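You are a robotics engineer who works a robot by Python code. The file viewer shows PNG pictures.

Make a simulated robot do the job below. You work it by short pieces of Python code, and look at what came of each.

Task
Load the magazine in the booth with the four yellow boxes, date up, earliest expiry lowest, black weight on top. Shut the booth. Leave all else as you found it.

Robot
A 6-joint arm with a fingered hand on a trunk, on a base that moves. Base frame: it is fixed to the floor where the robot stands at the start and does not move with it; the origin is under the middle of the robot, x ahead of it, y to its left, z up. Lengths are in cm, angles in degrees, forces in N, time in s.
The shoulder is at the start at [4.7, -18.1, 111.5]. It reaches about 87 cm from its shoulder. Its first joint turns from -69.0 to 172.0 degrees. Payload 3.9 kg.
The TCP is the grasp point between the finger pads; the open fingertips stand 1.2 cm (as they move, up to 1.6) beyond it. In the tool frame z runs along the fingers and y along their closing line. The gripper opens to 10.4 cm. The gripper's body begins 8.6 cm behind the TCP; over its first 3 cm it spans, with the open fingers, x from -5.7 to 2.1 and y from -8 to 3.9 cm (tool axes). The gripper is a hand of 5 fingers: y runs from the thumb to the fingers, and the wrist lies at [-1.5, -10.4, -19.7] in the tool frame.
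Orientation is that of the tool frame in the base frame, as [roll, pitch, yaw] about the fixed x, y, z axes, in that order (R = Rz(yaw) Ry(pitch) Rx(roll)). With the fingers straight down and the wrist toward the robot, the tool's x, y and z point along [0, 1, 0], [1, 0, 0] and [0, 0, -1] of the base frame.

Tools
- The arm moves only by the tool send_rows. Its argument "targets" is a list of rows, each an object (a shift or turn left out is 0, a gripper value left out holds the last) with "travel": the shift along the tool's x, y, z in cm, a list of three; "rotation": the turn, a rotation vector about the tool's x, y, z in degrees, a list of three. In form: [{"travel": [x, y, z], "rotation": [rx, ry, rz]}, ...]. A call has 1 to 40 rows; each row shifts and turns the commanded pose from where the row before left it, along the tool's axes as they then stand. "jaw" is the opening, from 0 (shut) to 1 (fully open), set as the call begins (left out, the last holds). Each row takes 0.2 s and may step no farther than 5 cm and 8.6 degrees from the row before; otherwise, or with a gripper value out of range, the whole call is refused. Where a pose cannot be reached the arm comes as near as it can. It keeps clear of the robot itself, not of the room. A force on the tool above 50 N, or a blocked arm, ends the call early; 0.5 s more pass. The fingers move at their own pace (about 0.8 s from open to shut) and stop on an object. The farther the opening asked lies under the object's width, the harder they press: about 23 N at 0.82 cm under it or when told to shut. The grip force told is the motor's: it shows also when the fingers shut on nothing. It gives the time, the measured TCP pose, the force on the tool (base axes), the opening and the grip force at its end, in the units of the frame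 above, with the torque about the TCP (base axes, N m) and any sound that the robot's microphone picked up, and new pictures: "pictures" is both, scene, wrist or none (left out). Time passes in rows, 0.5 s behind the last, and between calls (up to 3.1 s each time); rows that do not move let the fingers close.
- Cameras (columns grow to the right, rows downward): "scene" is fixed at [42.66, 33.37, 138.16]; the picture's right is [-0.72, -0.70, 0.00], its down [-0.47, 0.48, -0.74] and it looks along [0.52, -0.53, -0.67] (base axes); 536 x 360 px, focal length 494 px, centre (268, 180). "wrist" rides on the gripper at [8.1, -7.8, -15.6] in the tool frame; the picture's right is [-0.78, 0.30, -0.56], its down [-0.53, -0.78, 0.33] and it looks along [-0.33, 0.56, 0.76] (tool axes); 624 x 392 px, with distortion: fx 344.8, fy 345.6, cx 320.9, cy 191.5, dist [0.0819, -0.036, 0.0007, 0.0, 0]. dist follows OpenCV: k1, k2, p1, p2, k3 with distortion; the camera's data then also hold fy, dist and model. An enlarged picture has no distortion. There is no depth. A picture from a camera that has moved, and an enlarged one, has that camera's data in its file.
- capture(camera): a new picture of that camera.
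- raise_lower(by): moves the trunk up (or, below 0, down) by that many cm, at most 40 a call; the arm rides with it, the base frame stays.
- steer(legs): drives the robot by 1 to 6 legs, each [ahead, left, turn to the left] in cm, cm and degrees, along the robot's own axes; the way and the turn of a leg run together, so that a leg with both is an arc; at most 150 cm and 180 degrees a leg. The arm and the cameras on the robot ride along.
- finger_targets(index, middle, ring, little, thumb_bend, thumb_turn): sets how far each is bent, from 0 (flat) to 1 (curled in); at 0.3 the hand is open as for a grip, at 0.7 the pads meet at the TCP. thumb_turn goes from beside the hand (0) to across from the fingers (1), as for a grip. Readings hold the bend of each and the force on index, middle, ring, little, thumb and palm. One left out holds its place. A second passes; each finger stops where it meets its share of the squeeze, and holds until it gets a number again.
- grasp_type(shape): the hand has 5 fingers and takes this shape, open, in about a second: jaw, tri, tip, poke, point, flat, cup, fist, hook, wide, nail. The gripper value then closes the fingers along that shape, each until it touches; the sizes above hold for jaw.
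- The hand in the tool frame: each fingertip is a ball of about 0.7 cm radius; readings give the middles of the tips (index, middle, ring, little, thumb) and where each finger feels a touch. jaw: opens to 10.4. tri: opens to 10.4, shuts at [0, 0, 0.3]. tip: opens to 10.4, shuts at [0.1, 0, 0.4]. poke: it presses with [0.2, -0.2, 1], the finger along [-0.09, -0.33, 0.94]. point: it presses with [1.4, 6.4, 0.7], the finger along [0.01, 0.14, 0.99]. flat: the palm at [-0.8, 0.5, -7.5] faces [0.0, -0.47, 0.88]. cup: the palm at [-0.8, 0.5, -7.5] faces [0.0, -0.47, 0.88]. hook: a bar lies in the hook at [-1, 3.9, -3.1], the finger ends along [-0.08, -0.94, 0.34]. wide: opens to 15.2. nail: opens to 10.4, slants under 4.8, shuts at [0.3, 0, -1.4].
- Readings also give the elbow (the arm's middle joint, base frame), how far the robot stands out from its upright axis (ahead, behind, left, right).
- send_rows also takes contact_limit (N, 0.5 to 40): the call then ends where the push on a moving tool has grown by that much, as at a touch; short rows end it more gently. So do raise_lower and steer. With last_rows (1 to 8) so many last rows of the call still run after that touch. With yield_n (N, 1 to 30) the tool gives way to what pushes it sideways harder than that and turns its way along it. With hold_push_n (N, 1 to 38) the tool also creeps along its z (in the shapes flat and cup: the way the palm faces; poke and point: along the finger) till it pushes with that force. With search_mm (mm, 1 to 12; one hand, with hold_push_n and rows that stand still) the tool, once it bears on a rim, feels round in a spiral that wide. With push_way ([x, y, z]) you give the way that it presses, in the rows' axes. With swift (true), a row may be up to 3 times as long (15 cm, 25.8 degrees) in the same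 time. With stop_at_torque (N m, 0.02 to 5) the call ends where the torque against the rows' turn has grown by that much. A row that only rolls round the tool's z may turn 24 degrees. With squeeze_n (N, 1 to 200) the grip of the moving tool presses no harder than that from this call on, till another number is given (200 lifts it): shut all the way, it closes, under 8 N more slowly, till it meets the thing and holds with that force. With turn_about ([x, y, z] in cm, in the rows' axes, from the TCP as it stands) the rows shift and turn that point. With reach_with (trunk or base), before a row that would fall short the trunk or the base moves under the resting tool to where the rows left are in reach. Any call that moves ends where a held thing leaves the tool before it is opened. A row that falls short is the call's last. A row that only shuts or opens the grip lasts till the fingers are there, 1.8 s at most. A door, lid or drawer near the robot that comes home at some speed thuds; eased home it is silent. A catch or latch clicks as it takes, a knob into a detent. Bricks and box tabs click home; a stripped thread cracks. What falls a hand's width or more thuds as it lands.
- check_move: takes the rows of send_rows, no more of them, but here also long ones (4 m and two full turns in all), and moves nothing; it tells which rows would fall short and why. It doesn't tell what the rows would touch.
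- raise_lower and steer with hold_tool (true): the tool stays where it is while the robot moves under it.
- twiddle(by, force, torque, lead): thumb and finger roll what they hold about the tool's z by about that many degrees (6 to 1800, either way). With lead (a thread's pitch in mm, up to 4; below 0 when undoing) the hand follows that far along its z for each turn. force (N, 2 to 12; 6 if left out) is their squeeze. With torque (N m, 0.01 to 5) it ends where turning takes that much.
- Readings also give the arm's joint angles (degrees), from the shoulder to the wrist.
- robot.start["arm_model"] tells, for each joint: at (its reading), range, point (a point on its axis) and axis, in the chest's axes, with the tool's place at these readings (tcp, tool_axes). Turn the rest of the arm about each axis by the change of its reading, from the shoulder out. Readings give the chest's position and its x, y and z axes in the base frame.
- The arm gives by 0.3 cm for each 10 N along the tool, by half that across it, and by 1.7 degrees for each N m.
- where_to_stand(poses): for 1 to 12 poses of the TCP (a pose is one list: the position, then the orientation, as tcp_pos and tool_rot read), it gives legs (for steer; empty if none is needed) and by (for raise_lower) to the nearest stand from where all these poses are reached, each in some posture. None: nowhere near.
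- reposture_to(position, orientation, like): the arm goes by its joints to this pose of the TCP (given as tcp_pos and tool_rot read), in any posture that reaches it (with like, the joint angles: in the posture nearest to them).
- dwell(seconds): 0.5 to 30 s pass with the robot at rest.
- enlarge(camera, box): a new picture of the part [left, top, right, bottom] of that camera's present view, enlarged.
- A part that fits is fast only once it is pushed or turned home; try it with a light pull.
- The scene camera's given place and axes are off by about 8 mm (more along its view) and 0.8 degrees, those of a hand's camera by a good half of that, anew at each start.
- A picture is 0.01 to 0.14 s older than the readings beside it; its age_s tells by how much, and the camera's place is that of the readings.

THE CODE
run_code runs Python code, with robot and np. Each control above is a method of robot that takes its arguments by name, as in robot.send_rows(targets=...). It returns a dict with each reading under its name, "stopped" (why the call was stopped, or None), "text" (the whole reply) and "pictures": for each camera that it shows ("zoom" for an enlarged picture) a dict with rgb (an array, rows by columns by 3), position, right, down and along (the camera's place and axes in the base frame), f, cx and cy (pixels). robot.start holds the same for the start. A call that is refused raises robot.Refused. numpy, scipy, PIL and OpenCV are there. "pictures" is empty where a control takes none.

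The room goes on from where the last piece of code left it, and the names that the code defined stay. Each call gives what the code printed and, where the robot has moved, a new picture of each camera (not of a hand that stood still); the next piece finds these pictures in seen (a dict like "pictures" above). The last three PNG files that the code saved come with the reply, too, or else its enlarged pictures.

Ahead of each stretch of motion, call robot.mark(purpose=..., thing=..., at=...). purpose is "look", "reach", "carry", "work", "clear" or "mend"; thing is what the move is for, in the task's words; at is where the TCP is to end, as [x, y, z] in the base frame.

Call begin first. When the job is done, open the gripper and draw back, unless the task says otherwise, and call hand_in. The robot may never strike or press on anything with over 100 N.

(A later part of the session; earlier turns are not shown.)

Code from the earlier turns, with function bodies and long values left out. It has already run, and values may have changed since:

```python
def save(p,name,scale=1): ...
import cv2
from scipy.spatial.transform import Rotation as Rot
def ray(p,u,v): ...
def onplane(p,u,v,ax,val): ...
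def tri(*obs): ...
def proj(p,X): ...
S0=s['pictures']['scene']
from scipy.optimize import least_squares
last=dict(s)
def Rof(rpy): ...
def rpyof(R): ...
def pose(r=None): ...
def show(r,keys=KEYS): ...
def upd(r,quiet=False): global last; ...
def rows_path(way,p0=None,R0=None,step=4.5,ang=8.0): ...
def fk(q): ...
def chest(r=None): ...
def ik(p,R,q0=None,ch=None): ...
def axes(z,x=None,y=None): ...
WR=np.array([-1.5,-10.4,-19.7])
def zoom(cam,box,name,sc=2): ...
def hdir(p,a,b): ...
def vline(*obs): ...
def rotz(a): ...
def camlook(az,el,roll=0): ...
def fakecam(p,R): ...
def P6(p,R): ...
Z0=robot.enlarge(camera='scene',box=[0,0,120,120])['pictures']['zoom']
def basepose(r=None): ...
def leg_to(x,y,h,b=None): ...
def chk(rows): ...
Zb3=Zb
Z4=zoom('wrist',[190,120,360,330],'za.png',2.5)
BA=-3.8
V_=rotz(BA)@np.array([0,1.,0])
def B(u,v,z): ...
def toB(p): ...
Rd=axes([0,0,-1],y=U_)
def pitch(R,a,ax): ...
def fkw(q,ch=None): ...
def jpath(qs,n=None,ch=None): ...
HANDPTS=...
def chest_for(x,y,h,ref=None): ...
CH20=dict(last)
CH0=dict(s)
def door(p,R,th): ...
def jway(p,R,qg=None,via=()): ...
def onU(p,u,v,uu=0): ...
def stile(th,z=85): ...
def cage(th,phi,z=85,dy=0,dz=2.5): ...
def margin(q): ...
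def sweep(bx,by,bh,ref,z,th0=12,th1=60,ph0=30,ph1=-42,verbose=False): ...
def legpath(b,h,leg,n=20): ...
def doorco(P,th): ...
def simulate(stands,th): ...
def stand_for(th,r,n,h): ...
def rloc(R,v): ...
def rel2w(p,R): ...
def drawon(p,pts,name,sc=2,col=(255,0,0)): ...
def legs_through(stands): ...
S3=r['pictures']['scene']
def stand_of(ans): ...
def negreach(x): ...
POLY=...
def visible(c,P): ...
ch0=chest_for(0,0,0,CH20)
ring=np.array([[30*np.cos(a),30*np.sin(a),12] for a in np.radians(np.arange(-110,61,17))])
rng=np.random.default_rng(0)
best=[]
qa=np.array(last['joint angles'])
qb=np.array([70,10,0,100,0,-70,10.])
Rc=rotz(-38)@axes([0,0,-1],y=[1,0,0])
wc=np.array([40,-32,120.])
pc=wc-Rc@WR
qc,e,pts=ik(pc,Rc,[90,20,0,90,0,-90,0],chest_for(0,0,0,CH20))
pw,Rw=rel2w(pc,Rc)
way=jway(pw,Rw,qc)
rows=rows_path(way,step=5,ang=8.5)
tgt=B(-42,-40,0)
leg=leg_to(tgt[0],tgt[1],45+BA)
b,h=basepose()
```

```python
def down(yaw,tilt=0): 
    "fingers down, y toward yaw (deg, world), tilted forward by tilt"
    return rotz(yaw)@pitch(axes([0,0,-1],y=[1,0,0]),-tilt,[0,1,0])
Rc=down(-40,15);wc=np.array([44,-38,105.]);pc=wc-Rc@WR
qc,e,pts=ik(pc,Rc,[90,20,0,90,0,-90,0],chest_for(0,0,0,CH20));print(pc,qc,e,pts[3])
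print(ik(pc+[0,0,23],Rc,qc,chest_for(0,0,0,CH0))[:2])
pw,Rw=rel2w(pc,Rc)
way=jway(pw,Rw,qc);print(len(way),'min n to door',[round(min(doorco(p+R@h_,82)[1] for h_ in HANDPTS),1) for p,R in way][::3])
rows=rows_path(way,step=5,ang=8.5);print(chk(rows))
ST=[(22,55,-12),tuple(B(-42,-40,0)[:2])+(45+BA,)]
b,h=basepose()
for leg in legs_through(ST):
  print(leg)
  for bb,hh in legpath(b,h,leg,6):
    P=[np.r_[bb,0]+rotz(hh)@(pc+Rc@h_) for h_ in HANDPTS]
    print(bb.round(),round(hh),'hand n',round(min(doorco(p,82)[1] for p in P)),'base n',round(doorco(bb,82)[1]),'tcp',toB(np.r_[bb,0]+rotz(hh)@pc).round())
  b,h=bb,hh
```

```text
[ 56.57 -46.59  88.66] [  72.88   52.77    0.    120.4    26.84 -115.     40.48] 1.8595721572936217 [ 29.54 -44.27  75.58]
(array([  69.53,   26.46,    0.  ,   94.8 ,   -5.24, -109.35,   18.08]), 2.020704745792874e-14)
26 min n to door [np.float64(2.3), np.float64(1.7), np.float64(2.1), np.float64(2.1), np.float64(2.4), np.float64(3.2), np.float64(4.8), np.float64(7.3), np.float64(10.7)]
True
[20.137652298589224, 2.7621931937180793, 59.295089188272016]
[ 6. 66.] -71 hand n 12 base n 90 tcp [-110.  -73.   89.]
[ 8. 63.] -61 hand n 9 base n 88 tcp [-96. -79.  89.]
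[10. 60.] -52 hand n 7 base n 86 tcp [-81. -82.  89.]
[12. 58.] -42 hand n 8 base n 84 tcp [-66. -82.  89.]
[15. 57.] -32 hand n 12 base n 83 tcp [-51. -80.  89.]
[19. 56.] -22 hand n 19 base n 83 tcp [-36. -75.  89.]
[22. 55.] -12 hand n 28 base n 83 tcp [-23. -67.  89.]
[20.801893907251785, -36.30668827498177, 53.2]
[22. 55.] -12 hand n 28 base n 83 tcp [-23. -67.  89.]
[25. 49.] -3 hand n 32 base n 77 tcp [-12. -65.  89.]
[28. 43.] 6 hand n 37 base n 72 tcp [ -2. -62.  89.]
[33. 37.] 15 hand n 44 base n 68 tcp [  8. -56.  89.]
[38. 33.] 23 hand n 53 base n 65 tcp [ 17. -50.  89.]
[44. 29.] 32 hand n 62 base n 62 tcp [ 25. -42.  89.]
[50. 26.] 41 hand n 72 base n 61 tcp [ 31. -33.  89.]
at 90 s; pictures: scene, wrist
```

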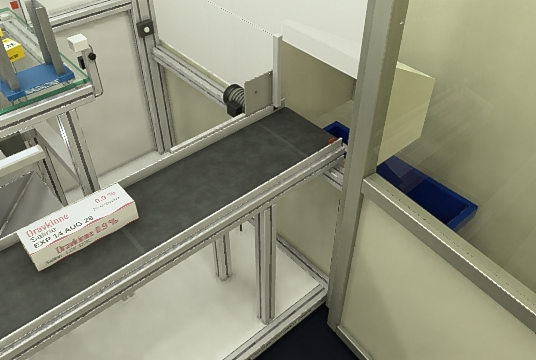

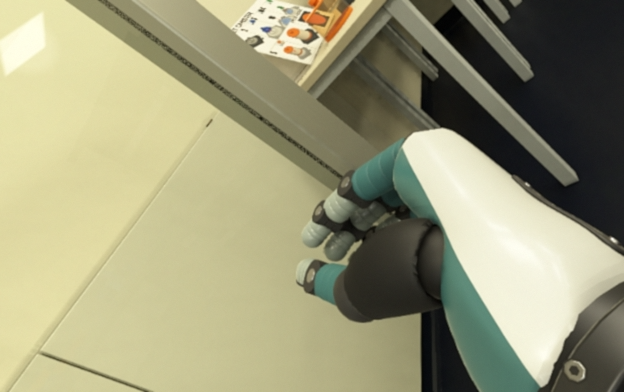

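```python
Rc=down(-40,20);wc=np.array([45,-36,103.]);pc=wc-Rc@WR
qc,e,pts=ik(pc,Rc,[70,40,0,110,0,-100,20],chest_for(0,0,0,CH20));print(pc,qc,e)
pw,Rw=rel2w(pc,Rc)
q0=ik(*pose())[0];qm=q0+(qc-q0)*0.3+np.array([-8,-7,0,14,0,0,0])
way=jway(pw,Rw,qc,via=[qm]);cl=[round(min(doorco(p+R@h_,82)[1] for h_ in HANDPTS),1) for p,R in way];print(len(way),cl)
rows=rows_path(way,step=5,ang=8.5)
if chk(rows) and min(cl[2:])>4:
    robot.mark(purpose='clear',thing='booth door',at=[float(x) for x in pw])
    r=upd(robot.send_rows(targets=rows),True);print(r['stopped'],r['tcp_pos'])
    robot.mark(purpose='reach',thing='yellow box 24 MAR 27',at=[float(x) for x in B(33,-33,111)])
    r=upd(robot.raise_lower(by=20),True);print(r['stopped'],r['tcp_pos'],r['tool_rot'],r['chest position'],r['stands out'])
    ST=[(22,56,-12),tuple(B(-42,-42,0)[:2])+(45+BA,)]
    r=upd(robot.steer(legs=legs_through(ST)));print(r['stands out'])
    W9=robot.capture(camera='wrist')['pictures']['wrist'];save(W9,'w1.png',2)
```

```text
[ 58.61 -45.46  88.05] [  77.72   35.88    0.    116.19    3.52 -115.     25.91] 0.7957000063144875
19 [np.float64(3.8), np.float64(5.2), np.float64(6.3), np.float64(7.3), np.float64(7.0), np.float64(6.8), np.float64(6.6), np.float64(6.4), np.float64(6.3), np.float64(6.3), np.float64(6.4), np.float64(6.5), np.float64(6.8), np.float64(7.1), np.float64(7.6), np.float64(8.1), np.float64(8.8), np.float64(9.5), np.float64(10.4)]
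None [-18.7, -4.91, 87.86]
None [-18.57, -5.0, 107.59] [158.0, -0.3, -20.5] [5.63, 64.46, 111.73] [62.2, 30.4, 29.0, 51.0]
  stopped : None
  time : 103.1
  tcp_pos : [124.6, 29.88, 107.72]
  tool_rot : [157.9, -0.3, 92.8]
  contact_force : [0.2, -0.1, 0.0]
  wrist_torque : [0.0, -0.01, 0.0]
  width : 0.43
  finger_force : 0.0
  finger forces : [0.0, 0.0, 0.1, 0.0, 0.1, 0.1]
  joint angles : [60.8, 23.7, 0.0, 100.1, -9.2, -99.9, 21.2]
  elbow : [93.65, 21.11, 95.07]
  robot x, y, heading : [50.47, 23.98, 41.9]
  trunk travel left (down, up) : [-22.3, 23.4]
  chest position : [51.2, 24.58, 111.71]
[62.1, 30.6, 28.4, 51.1]
at 103 s; pictures: scene, wrist, w1.png
```

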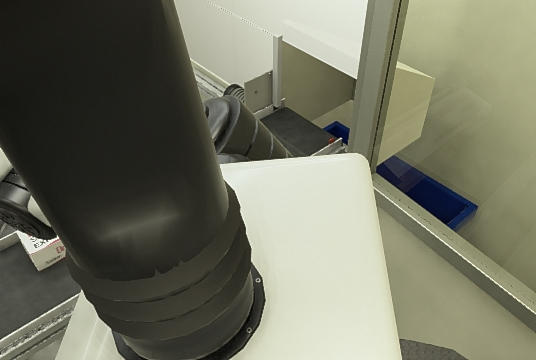

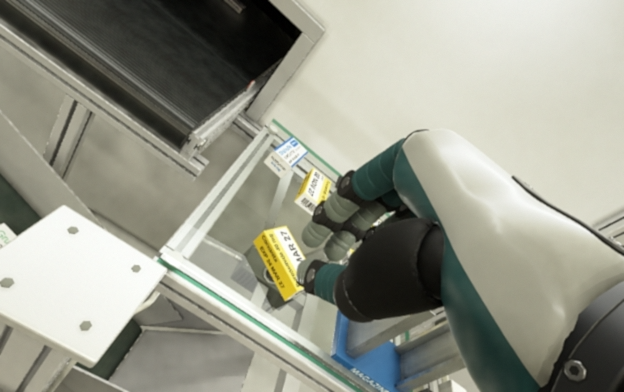

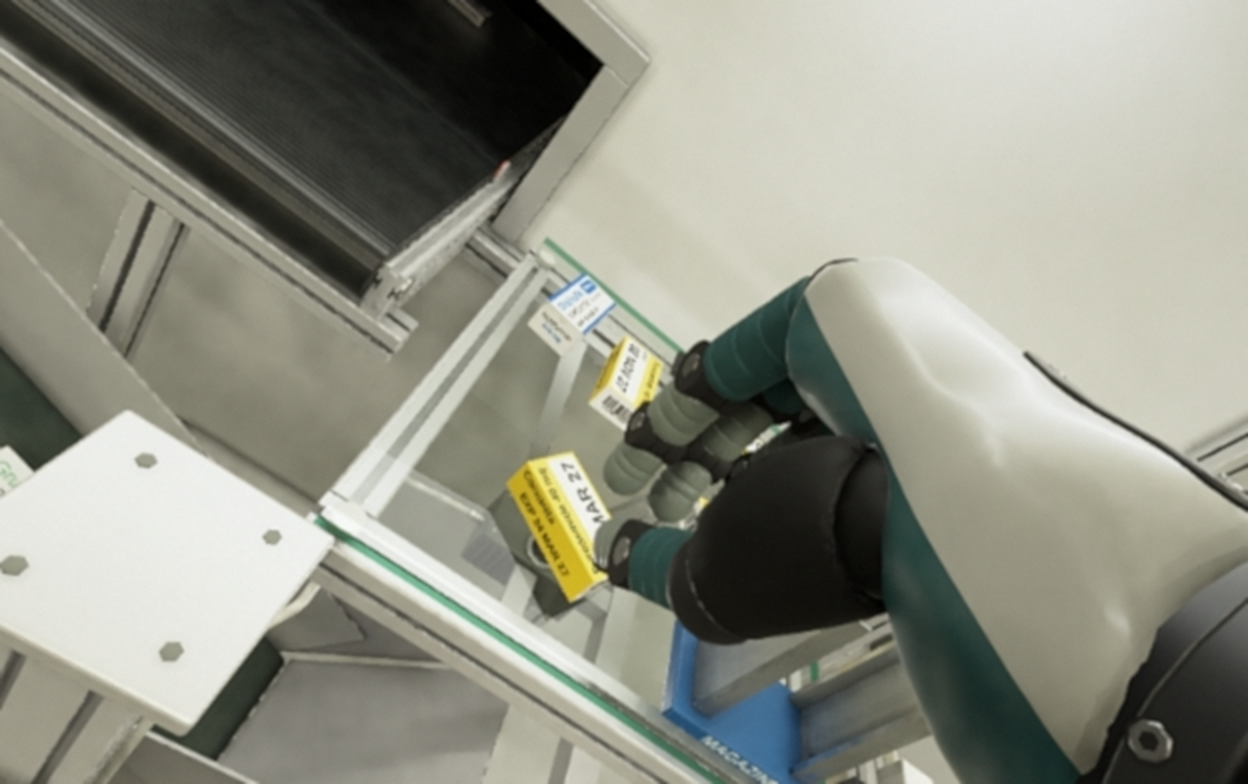

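```python
for v in(-35,-45,-52):
    for u in(70,74,77,80,83):
        out=[]
        for t,z in((-55,88),(-62,92)):
            R=pitch(Rd,t,V_)
            out.append(stand_of(robot.where_to_stand(poses=[P6(B(u,v,z),R)])))
        print(v,u,[None if o is None else tuple(float(x) for x in o) for o in out])
Z9=zoom('wrist',[230,110,400,330],'za.png',2.5)
```

```text
-35 70 [(-25.8, -36.6, 46.0, -20.0), (-25.8, -36.6, 46.0, -20.0)]
-35 74 [(-25.8, -36.6, 46.0, -20.0), (-25.8, -36.6, 46.0, -20.0)]
-35 77 [(-25.8, -36.6, 46.0, -20.0), (-25.8, -36.6, 46.0, -20.0)]
-35 80 [None, None]
-35 83 [None, None]
-45 70 [(-25.6, -47.2, 46.0, -20.0), (-25.6, -47.2, 46.0, -20.0)]
-45 74 [(-25.6, -47.2, 46.0, -20.0), (-25.6, -47.2, 46.0, -20.0)]
-45 77 [(-25.6, -47.2, 46.0, -20.0), (-25.6, -47.2, 46.0, -20.0)]
-45 80 [(-25.6, -47.2, 61.0, -20.0), (-25.6, -47.2, 61.0, -20.0)]
-45 83 [None, None]
-52 70 [(-25.6, -47.2, 46.0, -20.0), (-25.6, -47.2, 46.0, -20.0)]
-52 74 [(-25.6, -47.2, 46.0, -20.0), (-25.6, -47.2, 46.0, -20.0)]
-52 77 [(-25.6, -47.2, 46.0, -20.0), (-25.6, -47.2, 46.0, -20.0)]
-52 80 [(-25.5, -57.9, 61.0, -20.0), (-25.5, -57.9, 61.0, -20.0)]
-52 83 [None, None]
at 103 s; pictures: scene, wrist, za.png
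```

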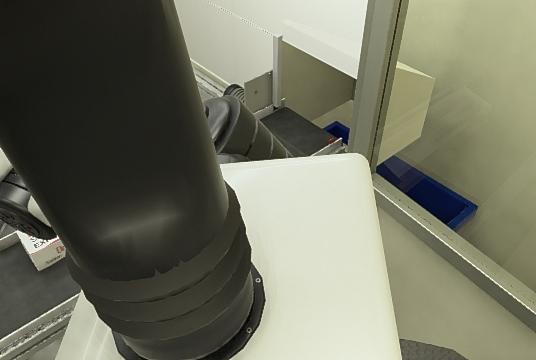

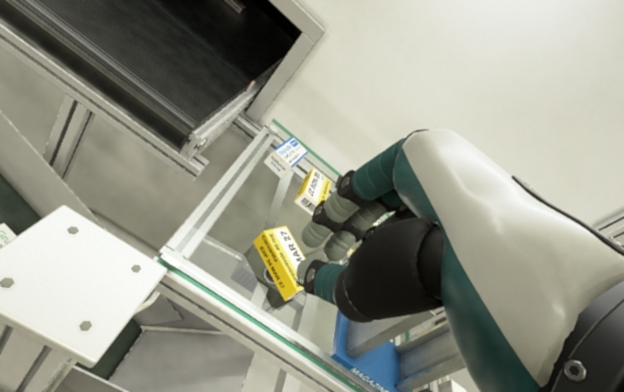

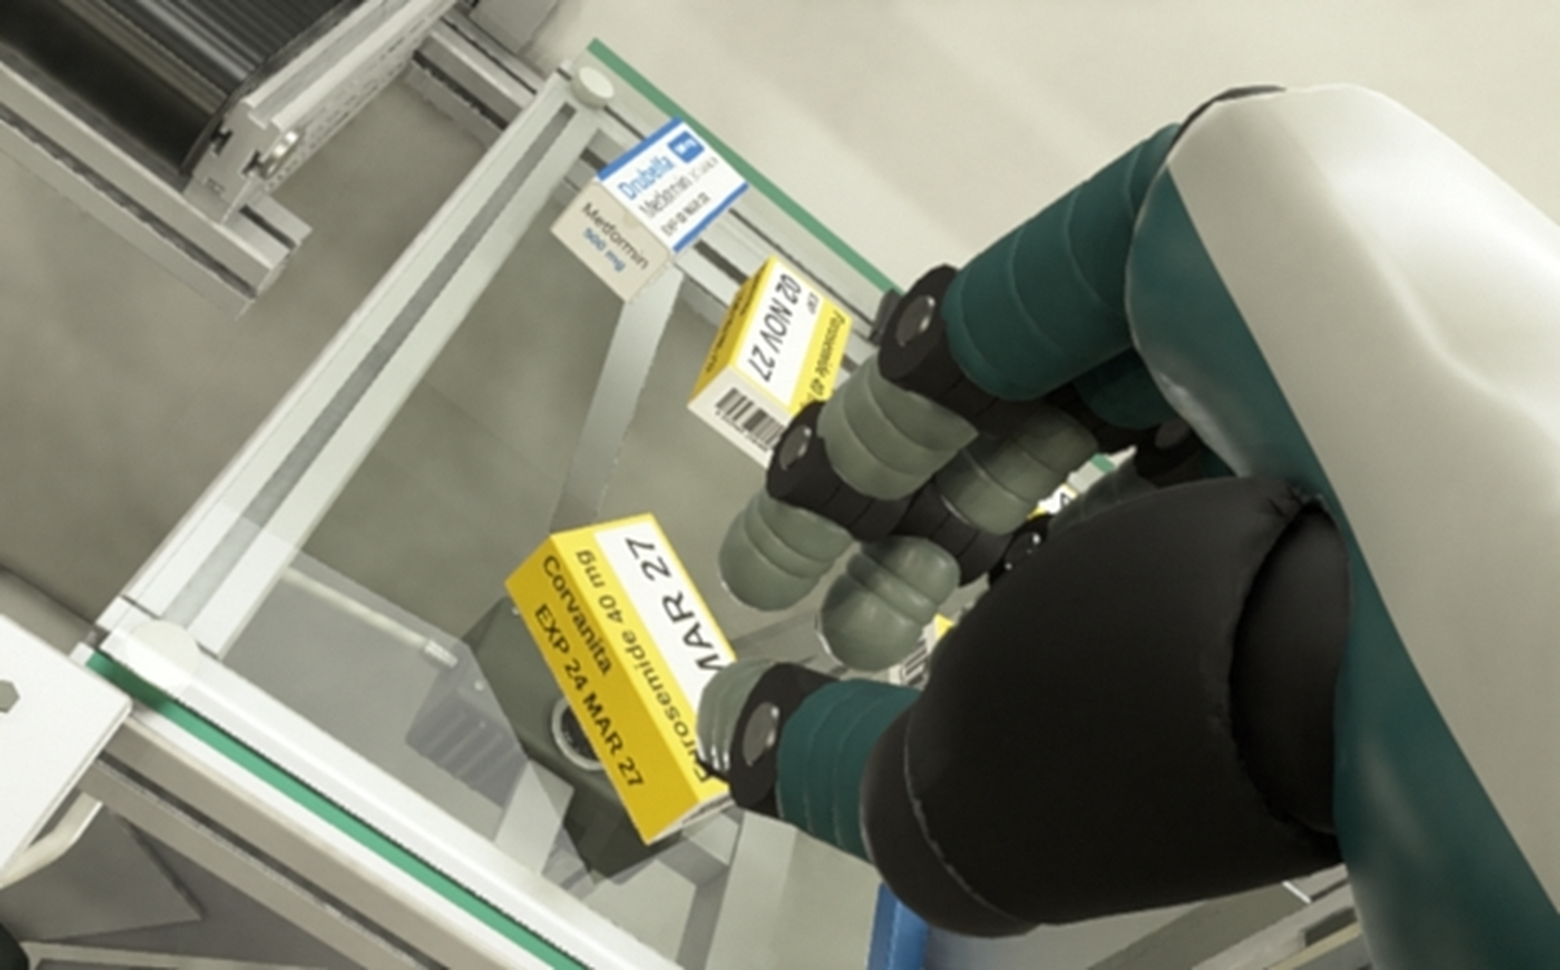

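```python
POLY_OPEN=np.array([[440,125],[400,133],[345,152],[325,172],[345,200],[380,212],[385,230],[345,265],[330,305],[285,328],[260,365],[270,392],[370,352],[440,320],[470,392],[624,392],[624,235],[515,172]],np.float32)
def vis2(c,P,poly=POLY_OPEN):
    uv=proj(c,P);return [(int(u),int(v),'' if (5<u<619 and 5<v<387 and cv2.pointPolygonTest(poly,(float(u),float(v)),False)<0) else 'X') for u,v in uv]
PTS=[B(44,-51,99),B(44,-62,99),B(52,-51,99),B(52,-62,99),B(48,-57,84.5),B(62,-61,86),B(76,-61,86),B(86,-55,84),B(74,-39,86),B(54,-39,86)]
stA=B(-27,-45,0);chA=chest_for(stA[0],stA[1],48+BA,CH0)
for u,v,z,yaw,t in[(48,-66,107,0,5),(48,-70,107,0,10),(50,-64,107,-20,10),(50,-64,107,-30,10),(52,-64,107,-30,5),(50,-68,108,-20,15)]:
    R=down(BA+yaw,t);p=B(u,v,z);q,e,_=ik(p,R,[70,30,0,90,0,-100,20],chA)
    print((u,v,z,yaw,t),q.round(),round(e,1));print('   ',vis2(fakecam(p,R),np.array(PTS)))
```

```text
(48, -66, 107, 0, 5) [ 44.  84.   0.  79.  56. -96.  27.] 4.7
    [(-45, 225, 'X'), (171, 319, ''), (72, 121, ''), (228, 212, ''), (96, 276, ''), (212, 180, ''), (255, 109, ''), (240, 54, ''), (85, -1, 'X'), (-80, 102, 'X')]
(48, -70, 107, 0, 10) [ 49.  84.   0.  71.  54. -94.  19.] 6.6
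    [(-160, 187, 'X'), (95, 300, ''), (-10, 88, 'X'), (171, 192, ''), (30, 276, ''), (169, 177, ''), (218, 109, ''), (204, 57, ''), (34, -5, 'X'), (-156, 89, 'X')]
(50, -64, 107, -20, 10) [ 37.  81.   0.  89.  39. -99.  53.] 2.7
    [(-60, 421, 'X'), (214, 401, 'X'), (14, 232, ''), (224, 263, ''), (84, 363, ''), (170, 212, ''), (185, 115, ''), (143, 52, ''), (-73, 35, 'X'), (-209, 244, 'X')]
(50, -64, 107, -30, 10) [  35.   81.    0.   91.   34. -103.   62.] 1.4
    [(-40, 486, 'X'), (232, 405, 'X'), (-8, 277, 'X'), (220, 267, ''), (86, 380, ''), (147, 213, ''), (145, 106, ''), (84, 38, ''), (-161, 53, 'X'), (-218, 306, 'X')]
(52, -64, 107, -30, 5) [  49.   71.    0.   82.   25. -105.   50.] 0.0
    [(-30, 521, 'X'), (235, 432, 'X'), (-2, 309, 'X'), (226, 288, ''), (99, 381, ''), (159, 215, ''), (158, 102, ''), (97, 29, ''), (-150, 54, 'X'), (-213, 320, 'X')]
(50, -68, 108, -20, 15) [ 40.  82.   0.  84.  35. -97.  47.] 4.6
    [(-180, 424, 'X'), (124, 426, 'X'), (-115, 234, 'X'), (152, 270, ''), (-3, 395, 'X'), (111, 225, ''), (136, 125, ''), (92, 63, ''), (-151, 42, 'X'), (-168, 242, 'X')]
at 103 s; pictures: none, as the robot has not moved
```

```python
def ikm(p,R,ch,seeds=None):
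    best=None
    for sd in (seeds or [[70,20,0,90,0,-90,10],[80,50,0,50,0,-60,0],[60,60,0,90,30,-90,40],[90,10,0,40,-40,-60,60],[70,40,0,70,40,-70,-40]]):
        q,e,pts=ik(p,R,sd,ch)
        if best is None or e<best[1]-1e-3: best=(q,e,pts)
        if e<1e-3: break
    return best
PTS=np.array([B(44,-51,99),B(44,-62,99),B(52,-51,99),B(52,-62,99),B(48,-57,84.5),B(62,-61,86),B(76,-61,86),B(86,-55,84),B(86,-45,84),B(74,-39,86),B(54,-39,86)])
rng=np.random.default_rng(1);cand=[]
stA=B(-27,-40,0);chA=chest_for(stA[0],stA[1],45+BA,CH0)
for i in range(4000):
    u,v,z,yaw,t,ro=rng.uniform(34,50),rng.uniform(-64,-45),rng.uniform(105,114),rng.uniform(-40,10),rng.uniform(-5,30),rng.uniform(-25,25)
    R=rloc(down(BA+yaw,t),[0,ro,0]);p=B(u,v,z);n=sum(x[2]=='' for x in vis2(fakecam(p,R),PTS))
    if n>=10: cand.append((n,u,v,z,yaw,t,ro))
print(len(cand));cand.sort(reverse=True)
k=0
for n,u,v,z,yaw,t,ro in cand[:150]:
    R=rloc(down(BA+yaw,t),[0,ro,0]);p=B(u,v,z);q,e,_=ik(p,R,[70,40,0,90,10,-100,20],chA)
    if e<0.01: print(n,np.round([u,v,z,yaw,t,ro]),q.round());k+=1
    if k>12: break
```

```text
1331
11 [ 50. -60. 111.   3.  -3.   4.] [  66.   70.    0.   75.   44. -107.   16.]
11 [ 48. -53. 108. -10.   3.  -3.] [  55.   62.    0.   92.   26. -111.   35.]
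11 [ 48. -58. 113.  -7.   1.   1.] [  65.   66.    0.   85.   32. -112.   27.]
11 [ 48. -46. 109. -12.  13. -18.] [  67.   33.    0.   85.  -23. -109.   14.]
11 [ 48. -54. 113.  -4.   1.   7.] [  66.   65.    0.   87.   39. -112.   32.]
11 [ 48. -62. 114.  -9.  -2.  10.] [  60.   80.    0.   80.   53. -105.   34.]
11 [ 47. -52. 106.   1.   7. -16.] [  48.   59.    0.   99.   20. -109.   24.]
11 [ 47. -53. 113. -17.  14.   1.] [  57.   60.    0.   99.   17. -112.   41.]
11 [ 46. -45. 109. -10.  23. -18.] [  56.   35.    0.   99.  -24. -107.   17.]
11 [ 42. -47. 111.  -2.  22. -10.] [  45.   61.    0.  119.   15. -113.   38.]
11 [ 42. -47. 112.  -1.  22. -10.] [  46.   60.    0.  120.   17. -114.   38.]
at 103 s; pictures: none, as the robot has not moved
```

```python
def baseB():
    b,h=basepose();p=toB(np.r_[b,0]);return np.array([p[0],p[1],h-BA])
def go_base(u,v,h,**kw):
    P=B(u,v,0);t0=robot.capture(camera='scene').get('time')
    r=upd(robot.steer(legs=[leg_to(P[0],P[1],h+BA)],**kw),True)
    print('base',baseB(),'t',t0,r['time'],r['stopped'],r.get('cut short'),r.get('sound'));return r
print(baseB(),last['time'])
r=go_base(-26.5,-41,45)
R=rloc(down(BA-10,12),[0,-15,0]);p=B(47,-48,109)
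print(ik(p,R)[:2])
rows=rows_path([(p,R)])
if chk(rows):
    r=upd(robot.send_rows(targets=rows,jaw=1.0,pictures='wrist'))
    W10=r['pictures']['wrist'];save(W10,'w1.png',2)
```

```text
[-41.63 -42.17  45.81] 103.1
base [-26.5  -40.94  45.11] t None 105.2 None None None
(array([  63.23,   38.55,    0.  ,   93.41,  -13.82, -114.77,   15.64]), 1.5316455161923174e-11)
  stopped : None
  time : 106.5
  tcp_pos : [138.77, 12.15, 108.93]
  tool_rot : [167.8, 14.5, 73.1]
  contact_force : [0.3, -0.6, 0.0]
  wrist_torque : [-0.01, 0.0, 0.0]
  width : 10.16
  finger_force : 0.0
  finger forces : [0.0, 0.0, 0.0, 0.0, 0.0, 0.1]
  joint angles : [63.2, 38.8, 0.0, 93.9, -13.6, -115.2, 15.7]
  elbow : [111.49, 13.39, 98.53]
  robot x, y, heading : [65.64, 24.2, 41.2]
  trunk travel left (down, up) : [-22.3, 23.4]
  chest position : [66.45, 24.77, 111.65]
  + joints allow a turn about the tool's z of : [40.0, -60.0]
at 107 s; pictures: scene, wrist, w1.png
```

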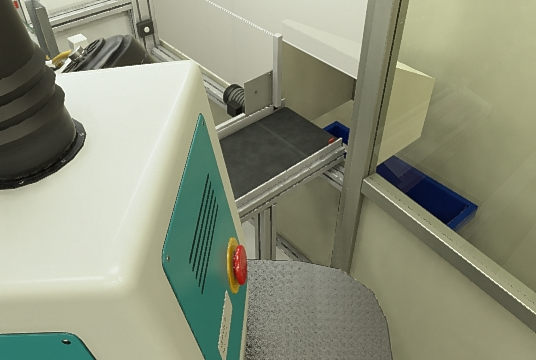

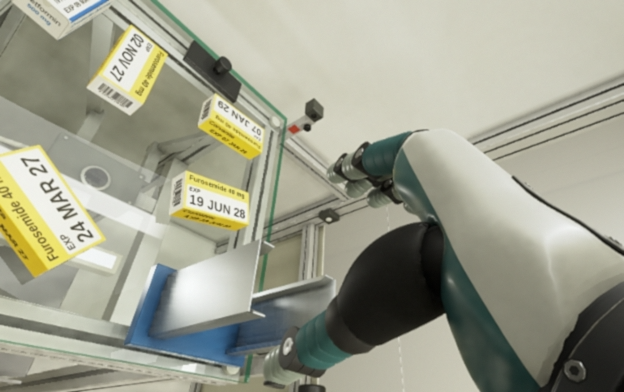

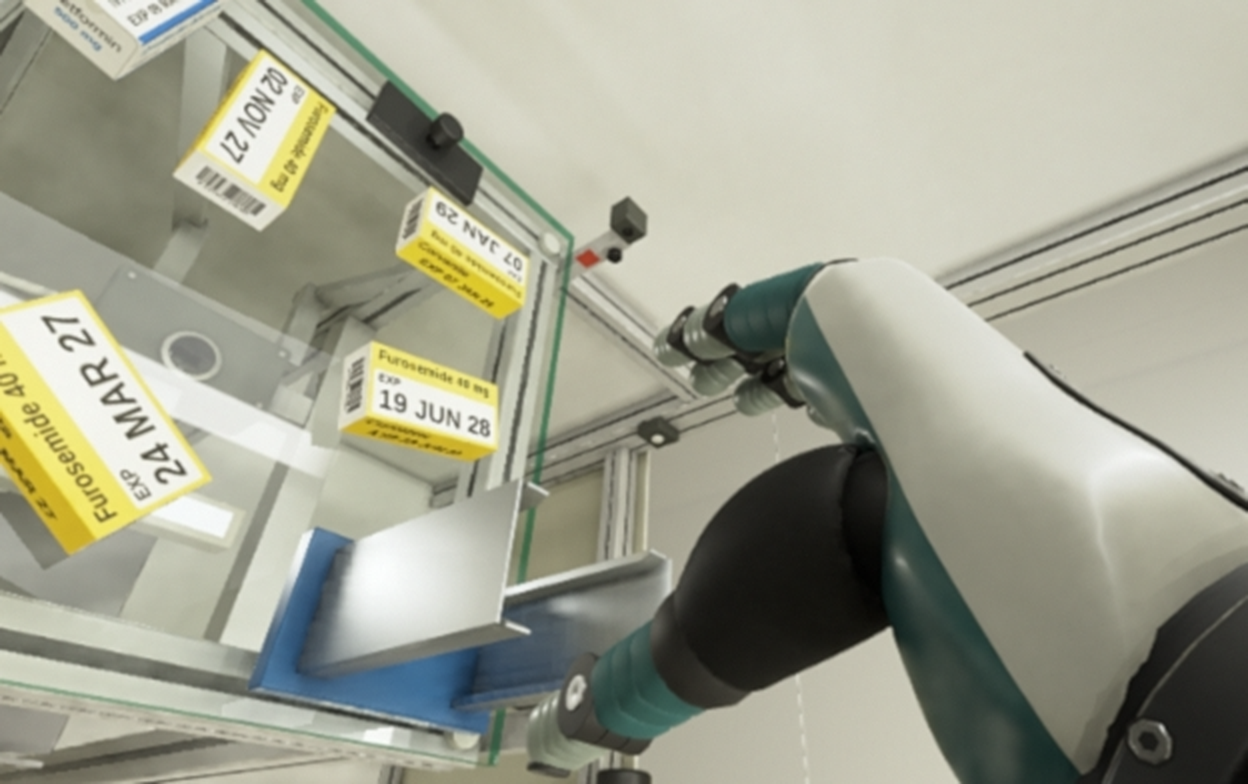

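```python
S10=robot.capture(camera='scene')['pictures']['scene']
b,h=basepose()
for z in(15,20,25,30,35):
    print(z,[np.round(rotz(-h)@(onplane(S10,u,v,2,z)-np.r_[b,0]))[:2].tolist() for u,v in[(250,260),(300,262),(345,272),(372,290),(386,320),(393,358)]])
Z10a=zoom('wrist',[115,225,350,375],'za.png',2.4)
Z10b=zoom('wrist',[70,10,300,170],'zb.png',2.4)
Z10c=zoom('wrist',[0,130,260,290],'zc.png',2.4)
```

```text
15 [[-0.0, -76.0], [-16.0, -76.0], [-30.0, -73.0], [-38.0, -67.0], [-41.0, -57.0], [-41.0, -46.0]]
20 [[-1.0, -72.0], [-16.0, -72.0], [-29.0, -69.0], [-37.0, -63.0], [-39.0, -54.0], [-40.0, -43.0]]
25 [[-1.0, -68.0], [-16.0, -68.0], [-28.0, -66.0], [-35.0, -60.0], [-38.0, -51.0], [-39.0, -40.0]]
30 [[-2.0, -64.0], [-16.0, -64.0], [-28.0, -62.0], [-34.0, -56.0], [-37.0, -47.0], [-37.0, -37.0]]
35 [[-2.0, -60.0], [-15.0, -60.0], [-27.0, -58.0], [-33.0, -53.0], [-36.0, -44.0], [-36.0, -35.0]]
at 107 s; pictures: za.png, zb.png, zc.png
```

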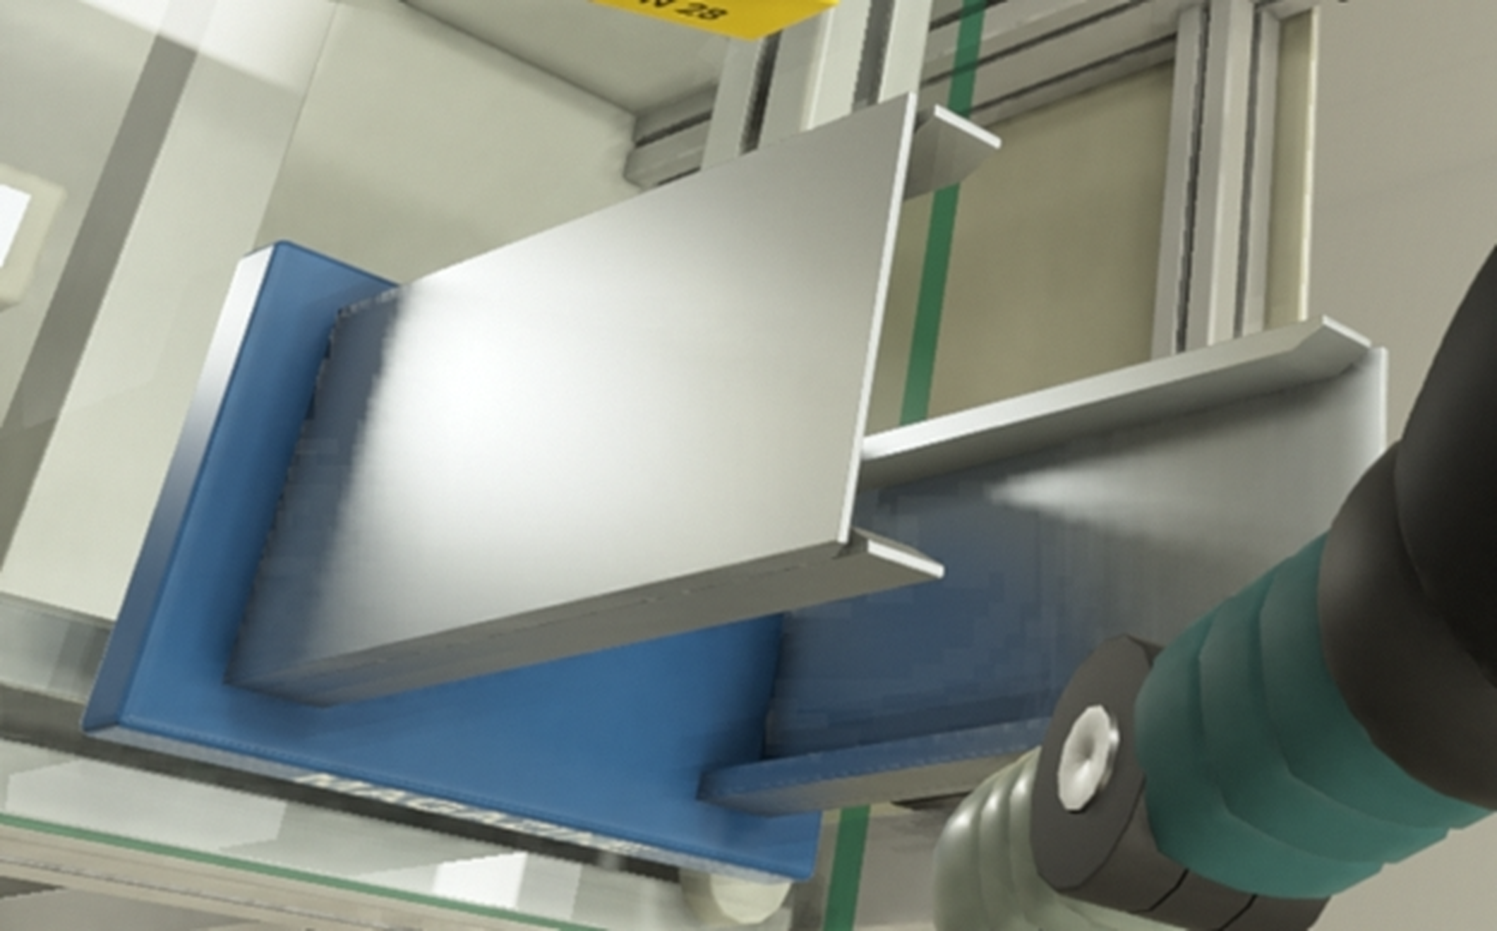

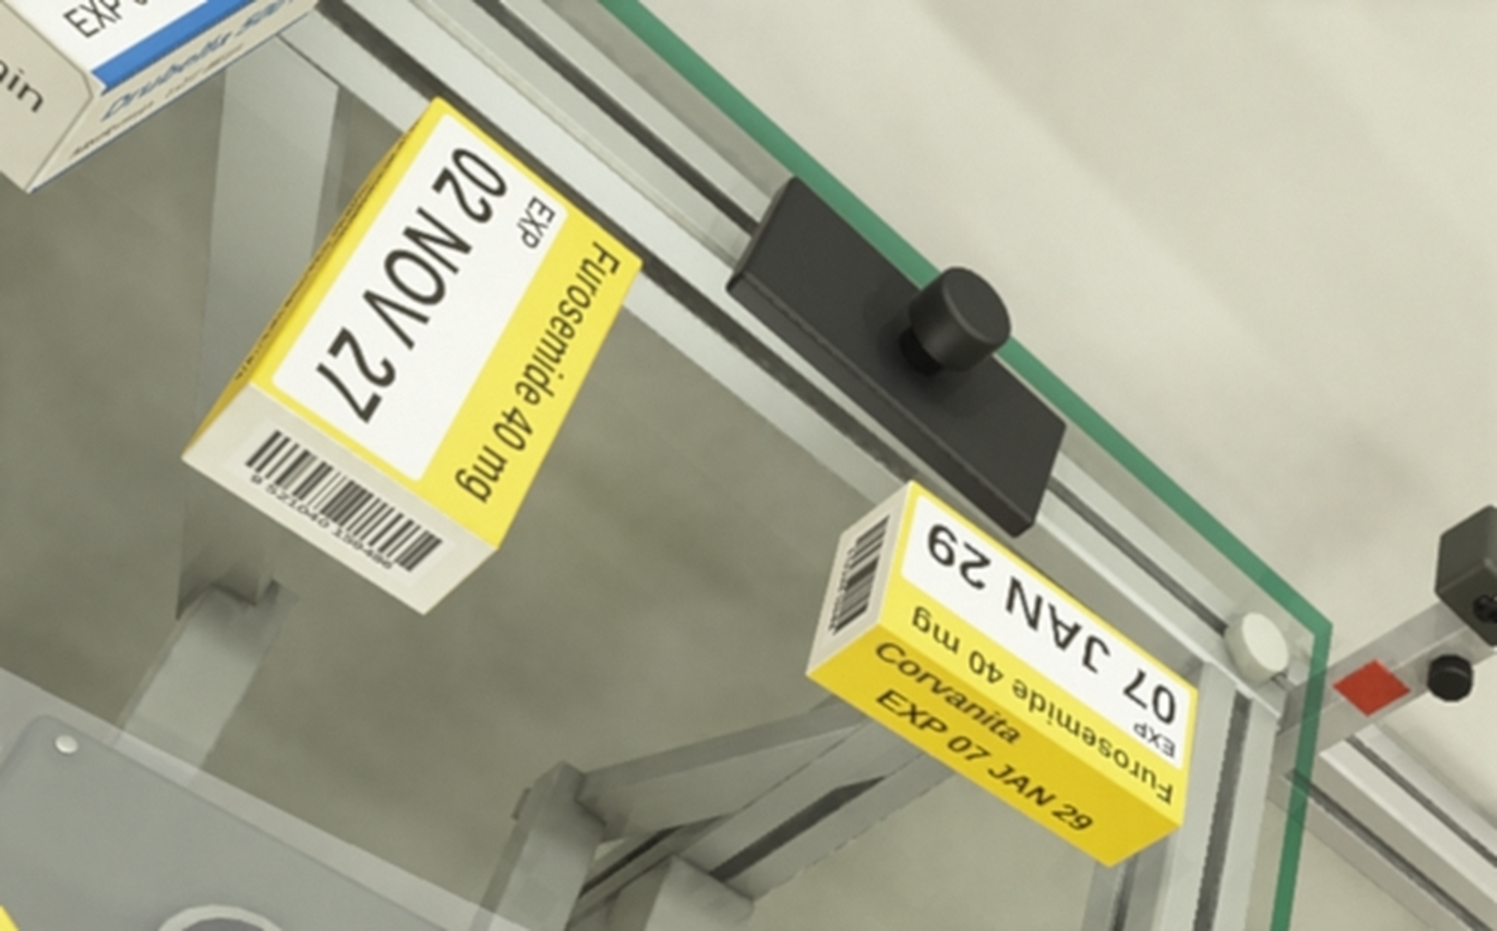

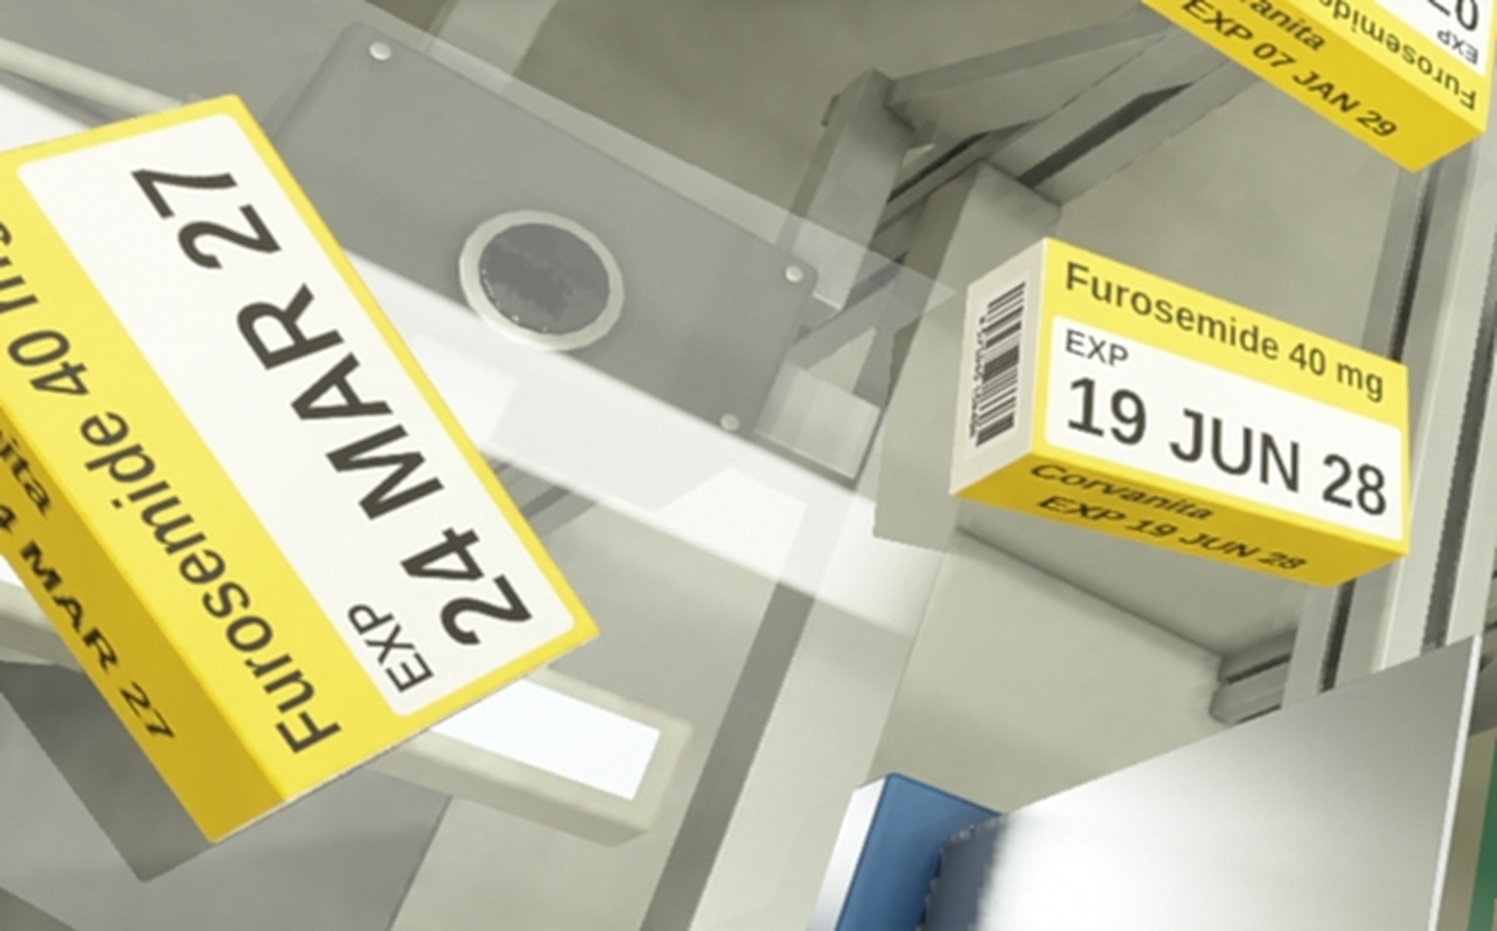

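```python
OBS=[]
def ob(p,sc,name,lst):
    for key,uv in lst: OBS.append((p,name,key,(uv[0]+.5)/sc-.5,(uv[1]+.5)/sc-.5))
ob(Z10c,2.4,'MAR',[((-1,-1,1),(599,632)),((-1,1,1),(284,803)),((1,-1,1),(235,94)),((-1,1,0),(214,843))])
ob(Z9,2.5,'MAR',[((1,-1,1),(652,515)),((1,1,1),(553,534)),((1,1,0),(505,583)),((-1,1,0),(649,843)),((-1,1,1),(697,802))])
ob(Zb3,2,'MAR',[((1,1,1),(162,438)),((1,1,0),(156,514)),((-1,1,1),(362,497)),((-1,1,0),(355,572)),((-1,-1,1),(452,467)),((-1,-1,0),(441,542)),((1,-1,1),(246,413))])
ob(Z4,2.5,'MAR',[((1,1,1),(722,632)),((1,1,0),(756,656)),((-1,1,1),(808,492)),((-1,1,0),(850,520))])
ob(Z10c,2.4,'JUN',[((-1,1,1),(1046,237)),((1,1,1),(1406,366)),((1,-1,1),(1409,552)),((-1,-1,1),(1032,452)),((-1,-1,0),(951,493)),((1,-1,0),(1325,587)),((-1,1,0),(968,284))])
ob(Zb3,2,'JUN',[((-1,-1,1),(618,418)),((-1,-1,0),(608,491)),((1,-1,1),(890,406)),((1,-1,0),(872,482)),((1,1,1),(845,371)),((-1,1,1),(586,381))])
ob(Z0,2.5,'JUN',[((1,-1,1),(157,331)),((1,-1,0),(188,421)),((1,1,1),(60,286))])
ob(Z10b,2.4,'NOV',[((-1,-1,1),(437,97)),((-1,1,1),(642,262)),((1,1,1),(497,548)),((1,-1,1),(248,385)),((1,-1,0),(182,457)),((1,1,0),(424,614))])
ob(Z9,2.5,'NOV',[((-1,-1,1),(772,257)),((-1,1,1),(850,313)),((1,-1,1),(723,368)),((1,-1,0),(688,406))])
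ob(Zb3,2,'NOV',[((1,-1,1),(285,343)),((1,1,0),(396,413)),((1,-1,0),(279,410)),((1,1,1),(407,345)),((-1,-1,1),(307,286)),((-1,1,1),(416,287))])
ob(Z10b,2.4,'JAN',[((-1,-1,1),(1198,688)),((1,-1,1),(912,481)),((1,1,1),(879,624)),((-1,1,1),(1180,825)),((-1,1,0),(1109,866)),((1,1,0),(806,673)),((1,-1,0),(842,535))])
ob(Zb3,2,'JAN',[((1,1,1),(606,317)),((1,-1,1),(593,287)),((-1,-1,1),(836,288)),((-1,1,1),(854,314))])
# weight: local x = right(-V), y = far
ob(Z10b,2.4,'W',[((-1,1,1),(794,176)),((1,1,1),(1066,427)),((1,-1,1),(1033,521)),((-1,-1,1),(733,274)),((-1,-1,0),(726,289)),((1,-1,0),(1018,537)),('k',(968,307))])
ob(Zb3,2,'W',[((-1,-1,1),(472,311)),((-1,-1,0),(471,324)),((-1,1,1),(478,282)),('k',(592,240))])
ob(Z4,2.5,'W',[('k',(629,528))])
# magazine: local x right, y far ; key=(kind,sx,sy)
ob(Z10a,2.4,'M',[(('bt',-1,1),(283,241)),(('bt',-1,-1),(124,724)),(('bt',1,-1),(812,878)),(('web',-1,1),(912,94)),(('web',-1,-1),(843,542)),(('fo',-1,1),(936,108)),(('fi',-1,1),(999,143)),(('fo',-1,-1),(869,545)),(('fi',-1,-1),(942,572)),(('fi',1,1),(1325,319)),(('fo',1,1),(1369,343)),(('web',1,1),(1383,349)),(('c',-1,-1),(228,683)),(('e',-1,-1),(325,706)),(('e',1,-1),(699,798)),(('c',1,-1),(775,816))])
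ob(Zb3,2,'M',[(('bt',-1,-1),(617,580)),(('bt',1,-1),(1075,598)),(('bt',-1,1),(620,509)),(('fo',-1,-1),(775,123)),(('fi',-1,-1),(819,123)),(('fo',-1,1),(762,86)),(('fi',-1,1),(803,86)),(('web',-1,1),(748,88)),(('fi',1,-1),(1098,120)),(('fo',1,-1),(1144,119)),(('fi',1,1),(1065,83)),(('fo',1,1),(1110,83)),(('web',1,1),(1127,83)),(('web',1,-1),(1165,122)),(('c',-1,-1),(668,572)),(('e',-1,-1),(722,573)),(('e',1,-1),(971,582)),(('c',1,-1),(1029,585))])
ob(Z0,2.5,'M',[(('fi',1,-1),(270,66)),(('fo',1,-1),(316,54)),(('web',1,-1),(336,49)),(('e',1,-1),(432,566)),(('c',1,-1),(491,545)),(('e',-1,-1),(157,665)),(('c',-1,-1),(90,687)),(('bt',-1,-1),(55,722)),(('bt',1,-1),(553,545))])
ob(Z4,2.5,'M',[(('web',-1,1),(684,271))])
PAR=dict(zg=82.5,L=10,Wd=4.6,H=3.3,MARu=54,MARv=-39,MARa=52,JUNu=62,JUNv=-56,JUNa=-85,NOVu=74,NOVv=-39,NOVa=180,JANu=76,JANv=-56,JANa=90,Wu=85,Wv=-50,Wa=-90,WL=9.5,WW=4.5,WH=.6,WK=3.5,Mu=48,Mv=-57,Ma=-90,a=7,b=4.5,hb=2,c=5.3,d=2.7,e=4,ht=16,dt=3.2,ci=5.2,ct=5.7,dw=2.7,
 wrx=0,wry=0,wrz=0,wx=0,wy=0,wz=0,srx=0,sry=0,srz=0,sx=0,sy=0,sz=0)
def model(P,name,key):
    if name in('MAR','JUN','NOV','JAN') or name.startswith('BX'): l=[key[0]*P['L']/2,key[1]*P['Wd']/2,key[2]*P['H']]
    elif name=='W': l=[0,0,P['WK']] if key=='k' else [key[0]*P['WL']/2,key[1]*P['WW']/2,key[2]*P['WH']]
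    else:
        k,sx,sy=key;x,y,z={'bt':('a','b','hb'),'c':('c','d','hb'),'e':('e','d','hb'),'fi':('e','dt','ht'),'fo':('ci','dt','ht'),'web':('ct','dw','ht')}[k]
        l=[sx*P[x],sy*P[y],P[z]]
    l=rotz(P[name+'a'])@np.array(l,float)
    return B(P[name+'u']+l[0],P[name+'v']+l[1],P['zg']+l[2])
def corr(p,P=None):
    P=P or PAR;pre='s' if np.allclose(p['position'],S0['position']) else 'w'
    M=np.stack([p['right'],p['down'],p['along']],1);c=dict(p)
    c['position']=p['position']+M@np.array([P[pre+'x'],P[pre+'y'],P[pre+'z']])
    M=M@Rot.from_rotvec(np.radians([P[pre+'rx'],P[pre+'ry'],P[pre+'rz']])).as_matrix()
    c['right'],c['down'],c['along']=M.T;return c
def fit():
    names=list(PAR)
    def res(x,show=False):
        P=dict(zip(names,x));out=[];cache={}
        for p,name,key,u,v in OBS:
            c=cache.setdefault(id(p),corr(p,P)) if id(p) not in cache else cache[id(p)]
            X=model(P,name,key);dist=np.linalg.norm(X-c['position'])
            sig=np.hypot(1.0,p['f']*0.08/dist+p['f']*0.0008)
            e=(proj(c,X)[0]-[u,v])/sig;out+=list(e)
            if show and np.abs(e).max()>2: print(name,key,round(p['f']),e)
        out+=[P[k]/0.3 for k in('wrx','wry','wrz','wx','wy','wz')]+[P[k]/0.6 for k in('srx','sry','srz','sx','sy','sz')]
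        return np.array(out)
    r=least_squares(res,[PAR[k] for k in names],loss='soft_l1');res(r.x,True)
    sd=np.sqrt(np.diag(np.linalg.pinv(r.jac.T@r.jac)))
    PAR.update(zip(names,map(float,r.x)));print('rms',np.sqrt(np.mean(r.fun**2)))
    print(', '.join(f'{k}={v:.2f}±{e:.2f}' for k,v,e in zip(names,r.x,sd)))
fit()
```

```text
rms 0.4325350732157611
zg=82.76±0.17, L=9.95±0.06, Wd=4.94±0.05, H=2.88±0.05, MARu=54.47±0.16, MARv=-39.30±0.11, MARa=52.96±0.46, JUNu=63.71±0.16, JUNv=-55.17±0.16, JUNa=-77.30±0.51, NOVu=75.24±0.22, NOVv=-40.15±0.15, NOVa=179.32±0.42, JANu=78.01±0.21, JANv=-55.54±0.19, JANa=93.65±0.68, Wu=87.19±0.30, Wv=-50.46±0.20, Wa=-92.40±0.88, WL=9.86±0.12, WW=4.72±0.24, WH=0.71±0.14, WK=3.21±0.17, Mu=49.53±0.11, Mv=-57.72±0.13, Ma=-90.62±0.29, a=6.92±0.06, b=3.93±0.06, hb=1.57±0.08, c=5.59±0.07, d=3.02±0.06, e=3.84±0.04, ht=15.87±0.08, dt=3.04±0.05, ci=5.09±0.05, ct=5.55±0.05, dw=3.09±0.07, wrx=0.06±0.09, wry=0.12±0.11, wrz=-0.17±0.09, wx=-0.05±0.14, wy=0.16±0.14, wz=-0.81±0.13, srx=-0.47±0.27, sry=0.09±0.24, srz=-0.05±0.30, sx=0.25±0.48, sy=0.17±0.49, sz=0.14±0.49
at 107 s; pictures: none, as the robot has not moved
```

```python
for v in(-45,-52):
    for u in(79,81,83,85):
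        o=stand_of(robot.where_to_stand(poses=[P6(B(u,v,88),pitch(Rd,-58,V_))]));print(v,u,None if o is None else tuple(float(x) for x in o))
def chest_at(u,v,h,tr):
    "base in booth frame, trunk offset tr (0..-22): interpolate between the two known trunk states"
    P=B(u,v,0);a=chest_for(P[0],P[1],h+BA,CH0);b_=chest_for(P[0],P[1],h+BA,CH20);k=-tr/20
    Rm=Rot.from_rotvec(Rot.from_matrix(b_[1]@a[1].T).as_rotvec()*k).as_matrix()@a[1]
    return a[0]+(b_[0]-a[0])*k,Rm
def test(name,p,R,ch):
    q,e,pts=ikm(p,R,ch);print(f'{name:10s}',q.round(),round(e,1),'elbow',toB(pts[3]).round(),'wrist',toB(pts[5]).round())
for st_ in[(-26.5,-41,45,0),(-26.5,-41,45,-6),(-26.5,-36,45,0)]:
    ch=chest_at(*st_);print(st_)
    test('MAR',B(54.5,-39.3,84.8),down(BA-37,0),ch)
    test('MAR up',B(54.5,-39.3,100),down(BA-30,0),ch)
    for t in(0,8):
        test('top%d'%t,B(49.5,-56.5,102),down(BA,t),ch)
        test('in%d'%t,B(49.5,-56.5,91),down(BA,t),ch)
```

```text
-45 79 (-26.5, -40.9, 45.0, -20.0)
-45 81 None
-45 83 None
-45 85 None
-52 79 (-26.5, -51.6, 45.0, -20.0)
-52 81 None
-52 83 None
-52 85 None
(-26.5, -41, 45, 0)
MAR        [ 59.  26.   0.  54. -17. -90.  61.] 0.0 elbow [ 17. -43.  95.] wrist [ 45. -34. 105.]
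MAR up     [  74.   27.    0.   57.  -18. -100.   45.] 0.0 elbow [ 20. -41. 102.] wrist [ 45. -35. 120.]
top0       [ 29.  84.   0.  91.  60. -86.  42.] 1.4 elbow [ 15. -71. 110.] wrist [ 41. -57. 122.]
in0        [  9.  85.   0.  90.  58. -70.  50.] 2.6 elbow [ 15. -72. 108.] wrist [ 42. -56. 111.]
top8       [ 27.  83.   0.  93.  53. -84.  45.] 3.2 elbow [ 15. -71. 109.] wrist [ 40. -56. 122.]
in8        [  7.  83.   0.  93.  48. -68.  57.] 4.3 elbow [ 14. -72. 107.] wrist [ 41. -54. 110.]
(-26.5, -41, 45, -6)
MAR        [  66.   29.    0.   66.  -15. -102.   56.] 0.0 elbow [ 20. -43.  89.] wrist [ 45. -34. 105.]
MAR up     [  87.   28.    0.   59.  -20. -108.   39.] 0.0 elbow [ 23. -39.  99.] wrist [ 45. -35. 120.]
top0       [ 48.  84.   0.  91.  59. -98.  37.] 0.9 elbow [ 17. -69. 103.] wrist [ 40. -57. 122.]
in0        [ 29.  85.   0.  89.  61. -85.  42.] 3.9 elbow [ 17. -69. 102.] wrist [ 44. -55. 112.]
top8       [ 47.  83.   0.  93.  54. -95.  38.] 2.8 elbow [ 18. -69. 103.] wrist [ 39. -56. 122.]
in8        [ 28.  83.   0.  93.  53. -83.  46.] 5.8 elbow [ 17. -69. 101.] wrist [ 43. -54. 112.]
(-26.5, -36, 45, 0)
MAR        [ 54.  32.   0.  60. -10. -92.  60.] 0.0 elbow [ 17. -42.  94.] wrist [ 45. -34. 105.]
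MAR up     [  70.   34.    0.   63.  -12. -102.   43.] 0.0 elbow [ 20. -40. 101.] wrist [ 45. -35. 120.]
top0       [ 31.  85.   0.  82.  62. -86.  33.] 2.8 elbow [ 15. -66. 110.] wrist [ 42. -57. 123.]
in0        [ 10.  86.   0.  81.  64. -69.  40.] 4.2 elbow [ 15. -67. 109.] wrist [ 44. -56. 112.]
top8       [ 30.  84.   0.  84.  57. -84.  36.] 4.9 elbow [ 15. -66. 110.] wrist [ 42. -55. 123.]
in8        [  8.  85.   0.  84.  56. -66.  46.] 6.1 elbow [ 15. -67. 108.] wrist [ 43. -54. 111.]
at 107 s; pictures: scene, wrist
```

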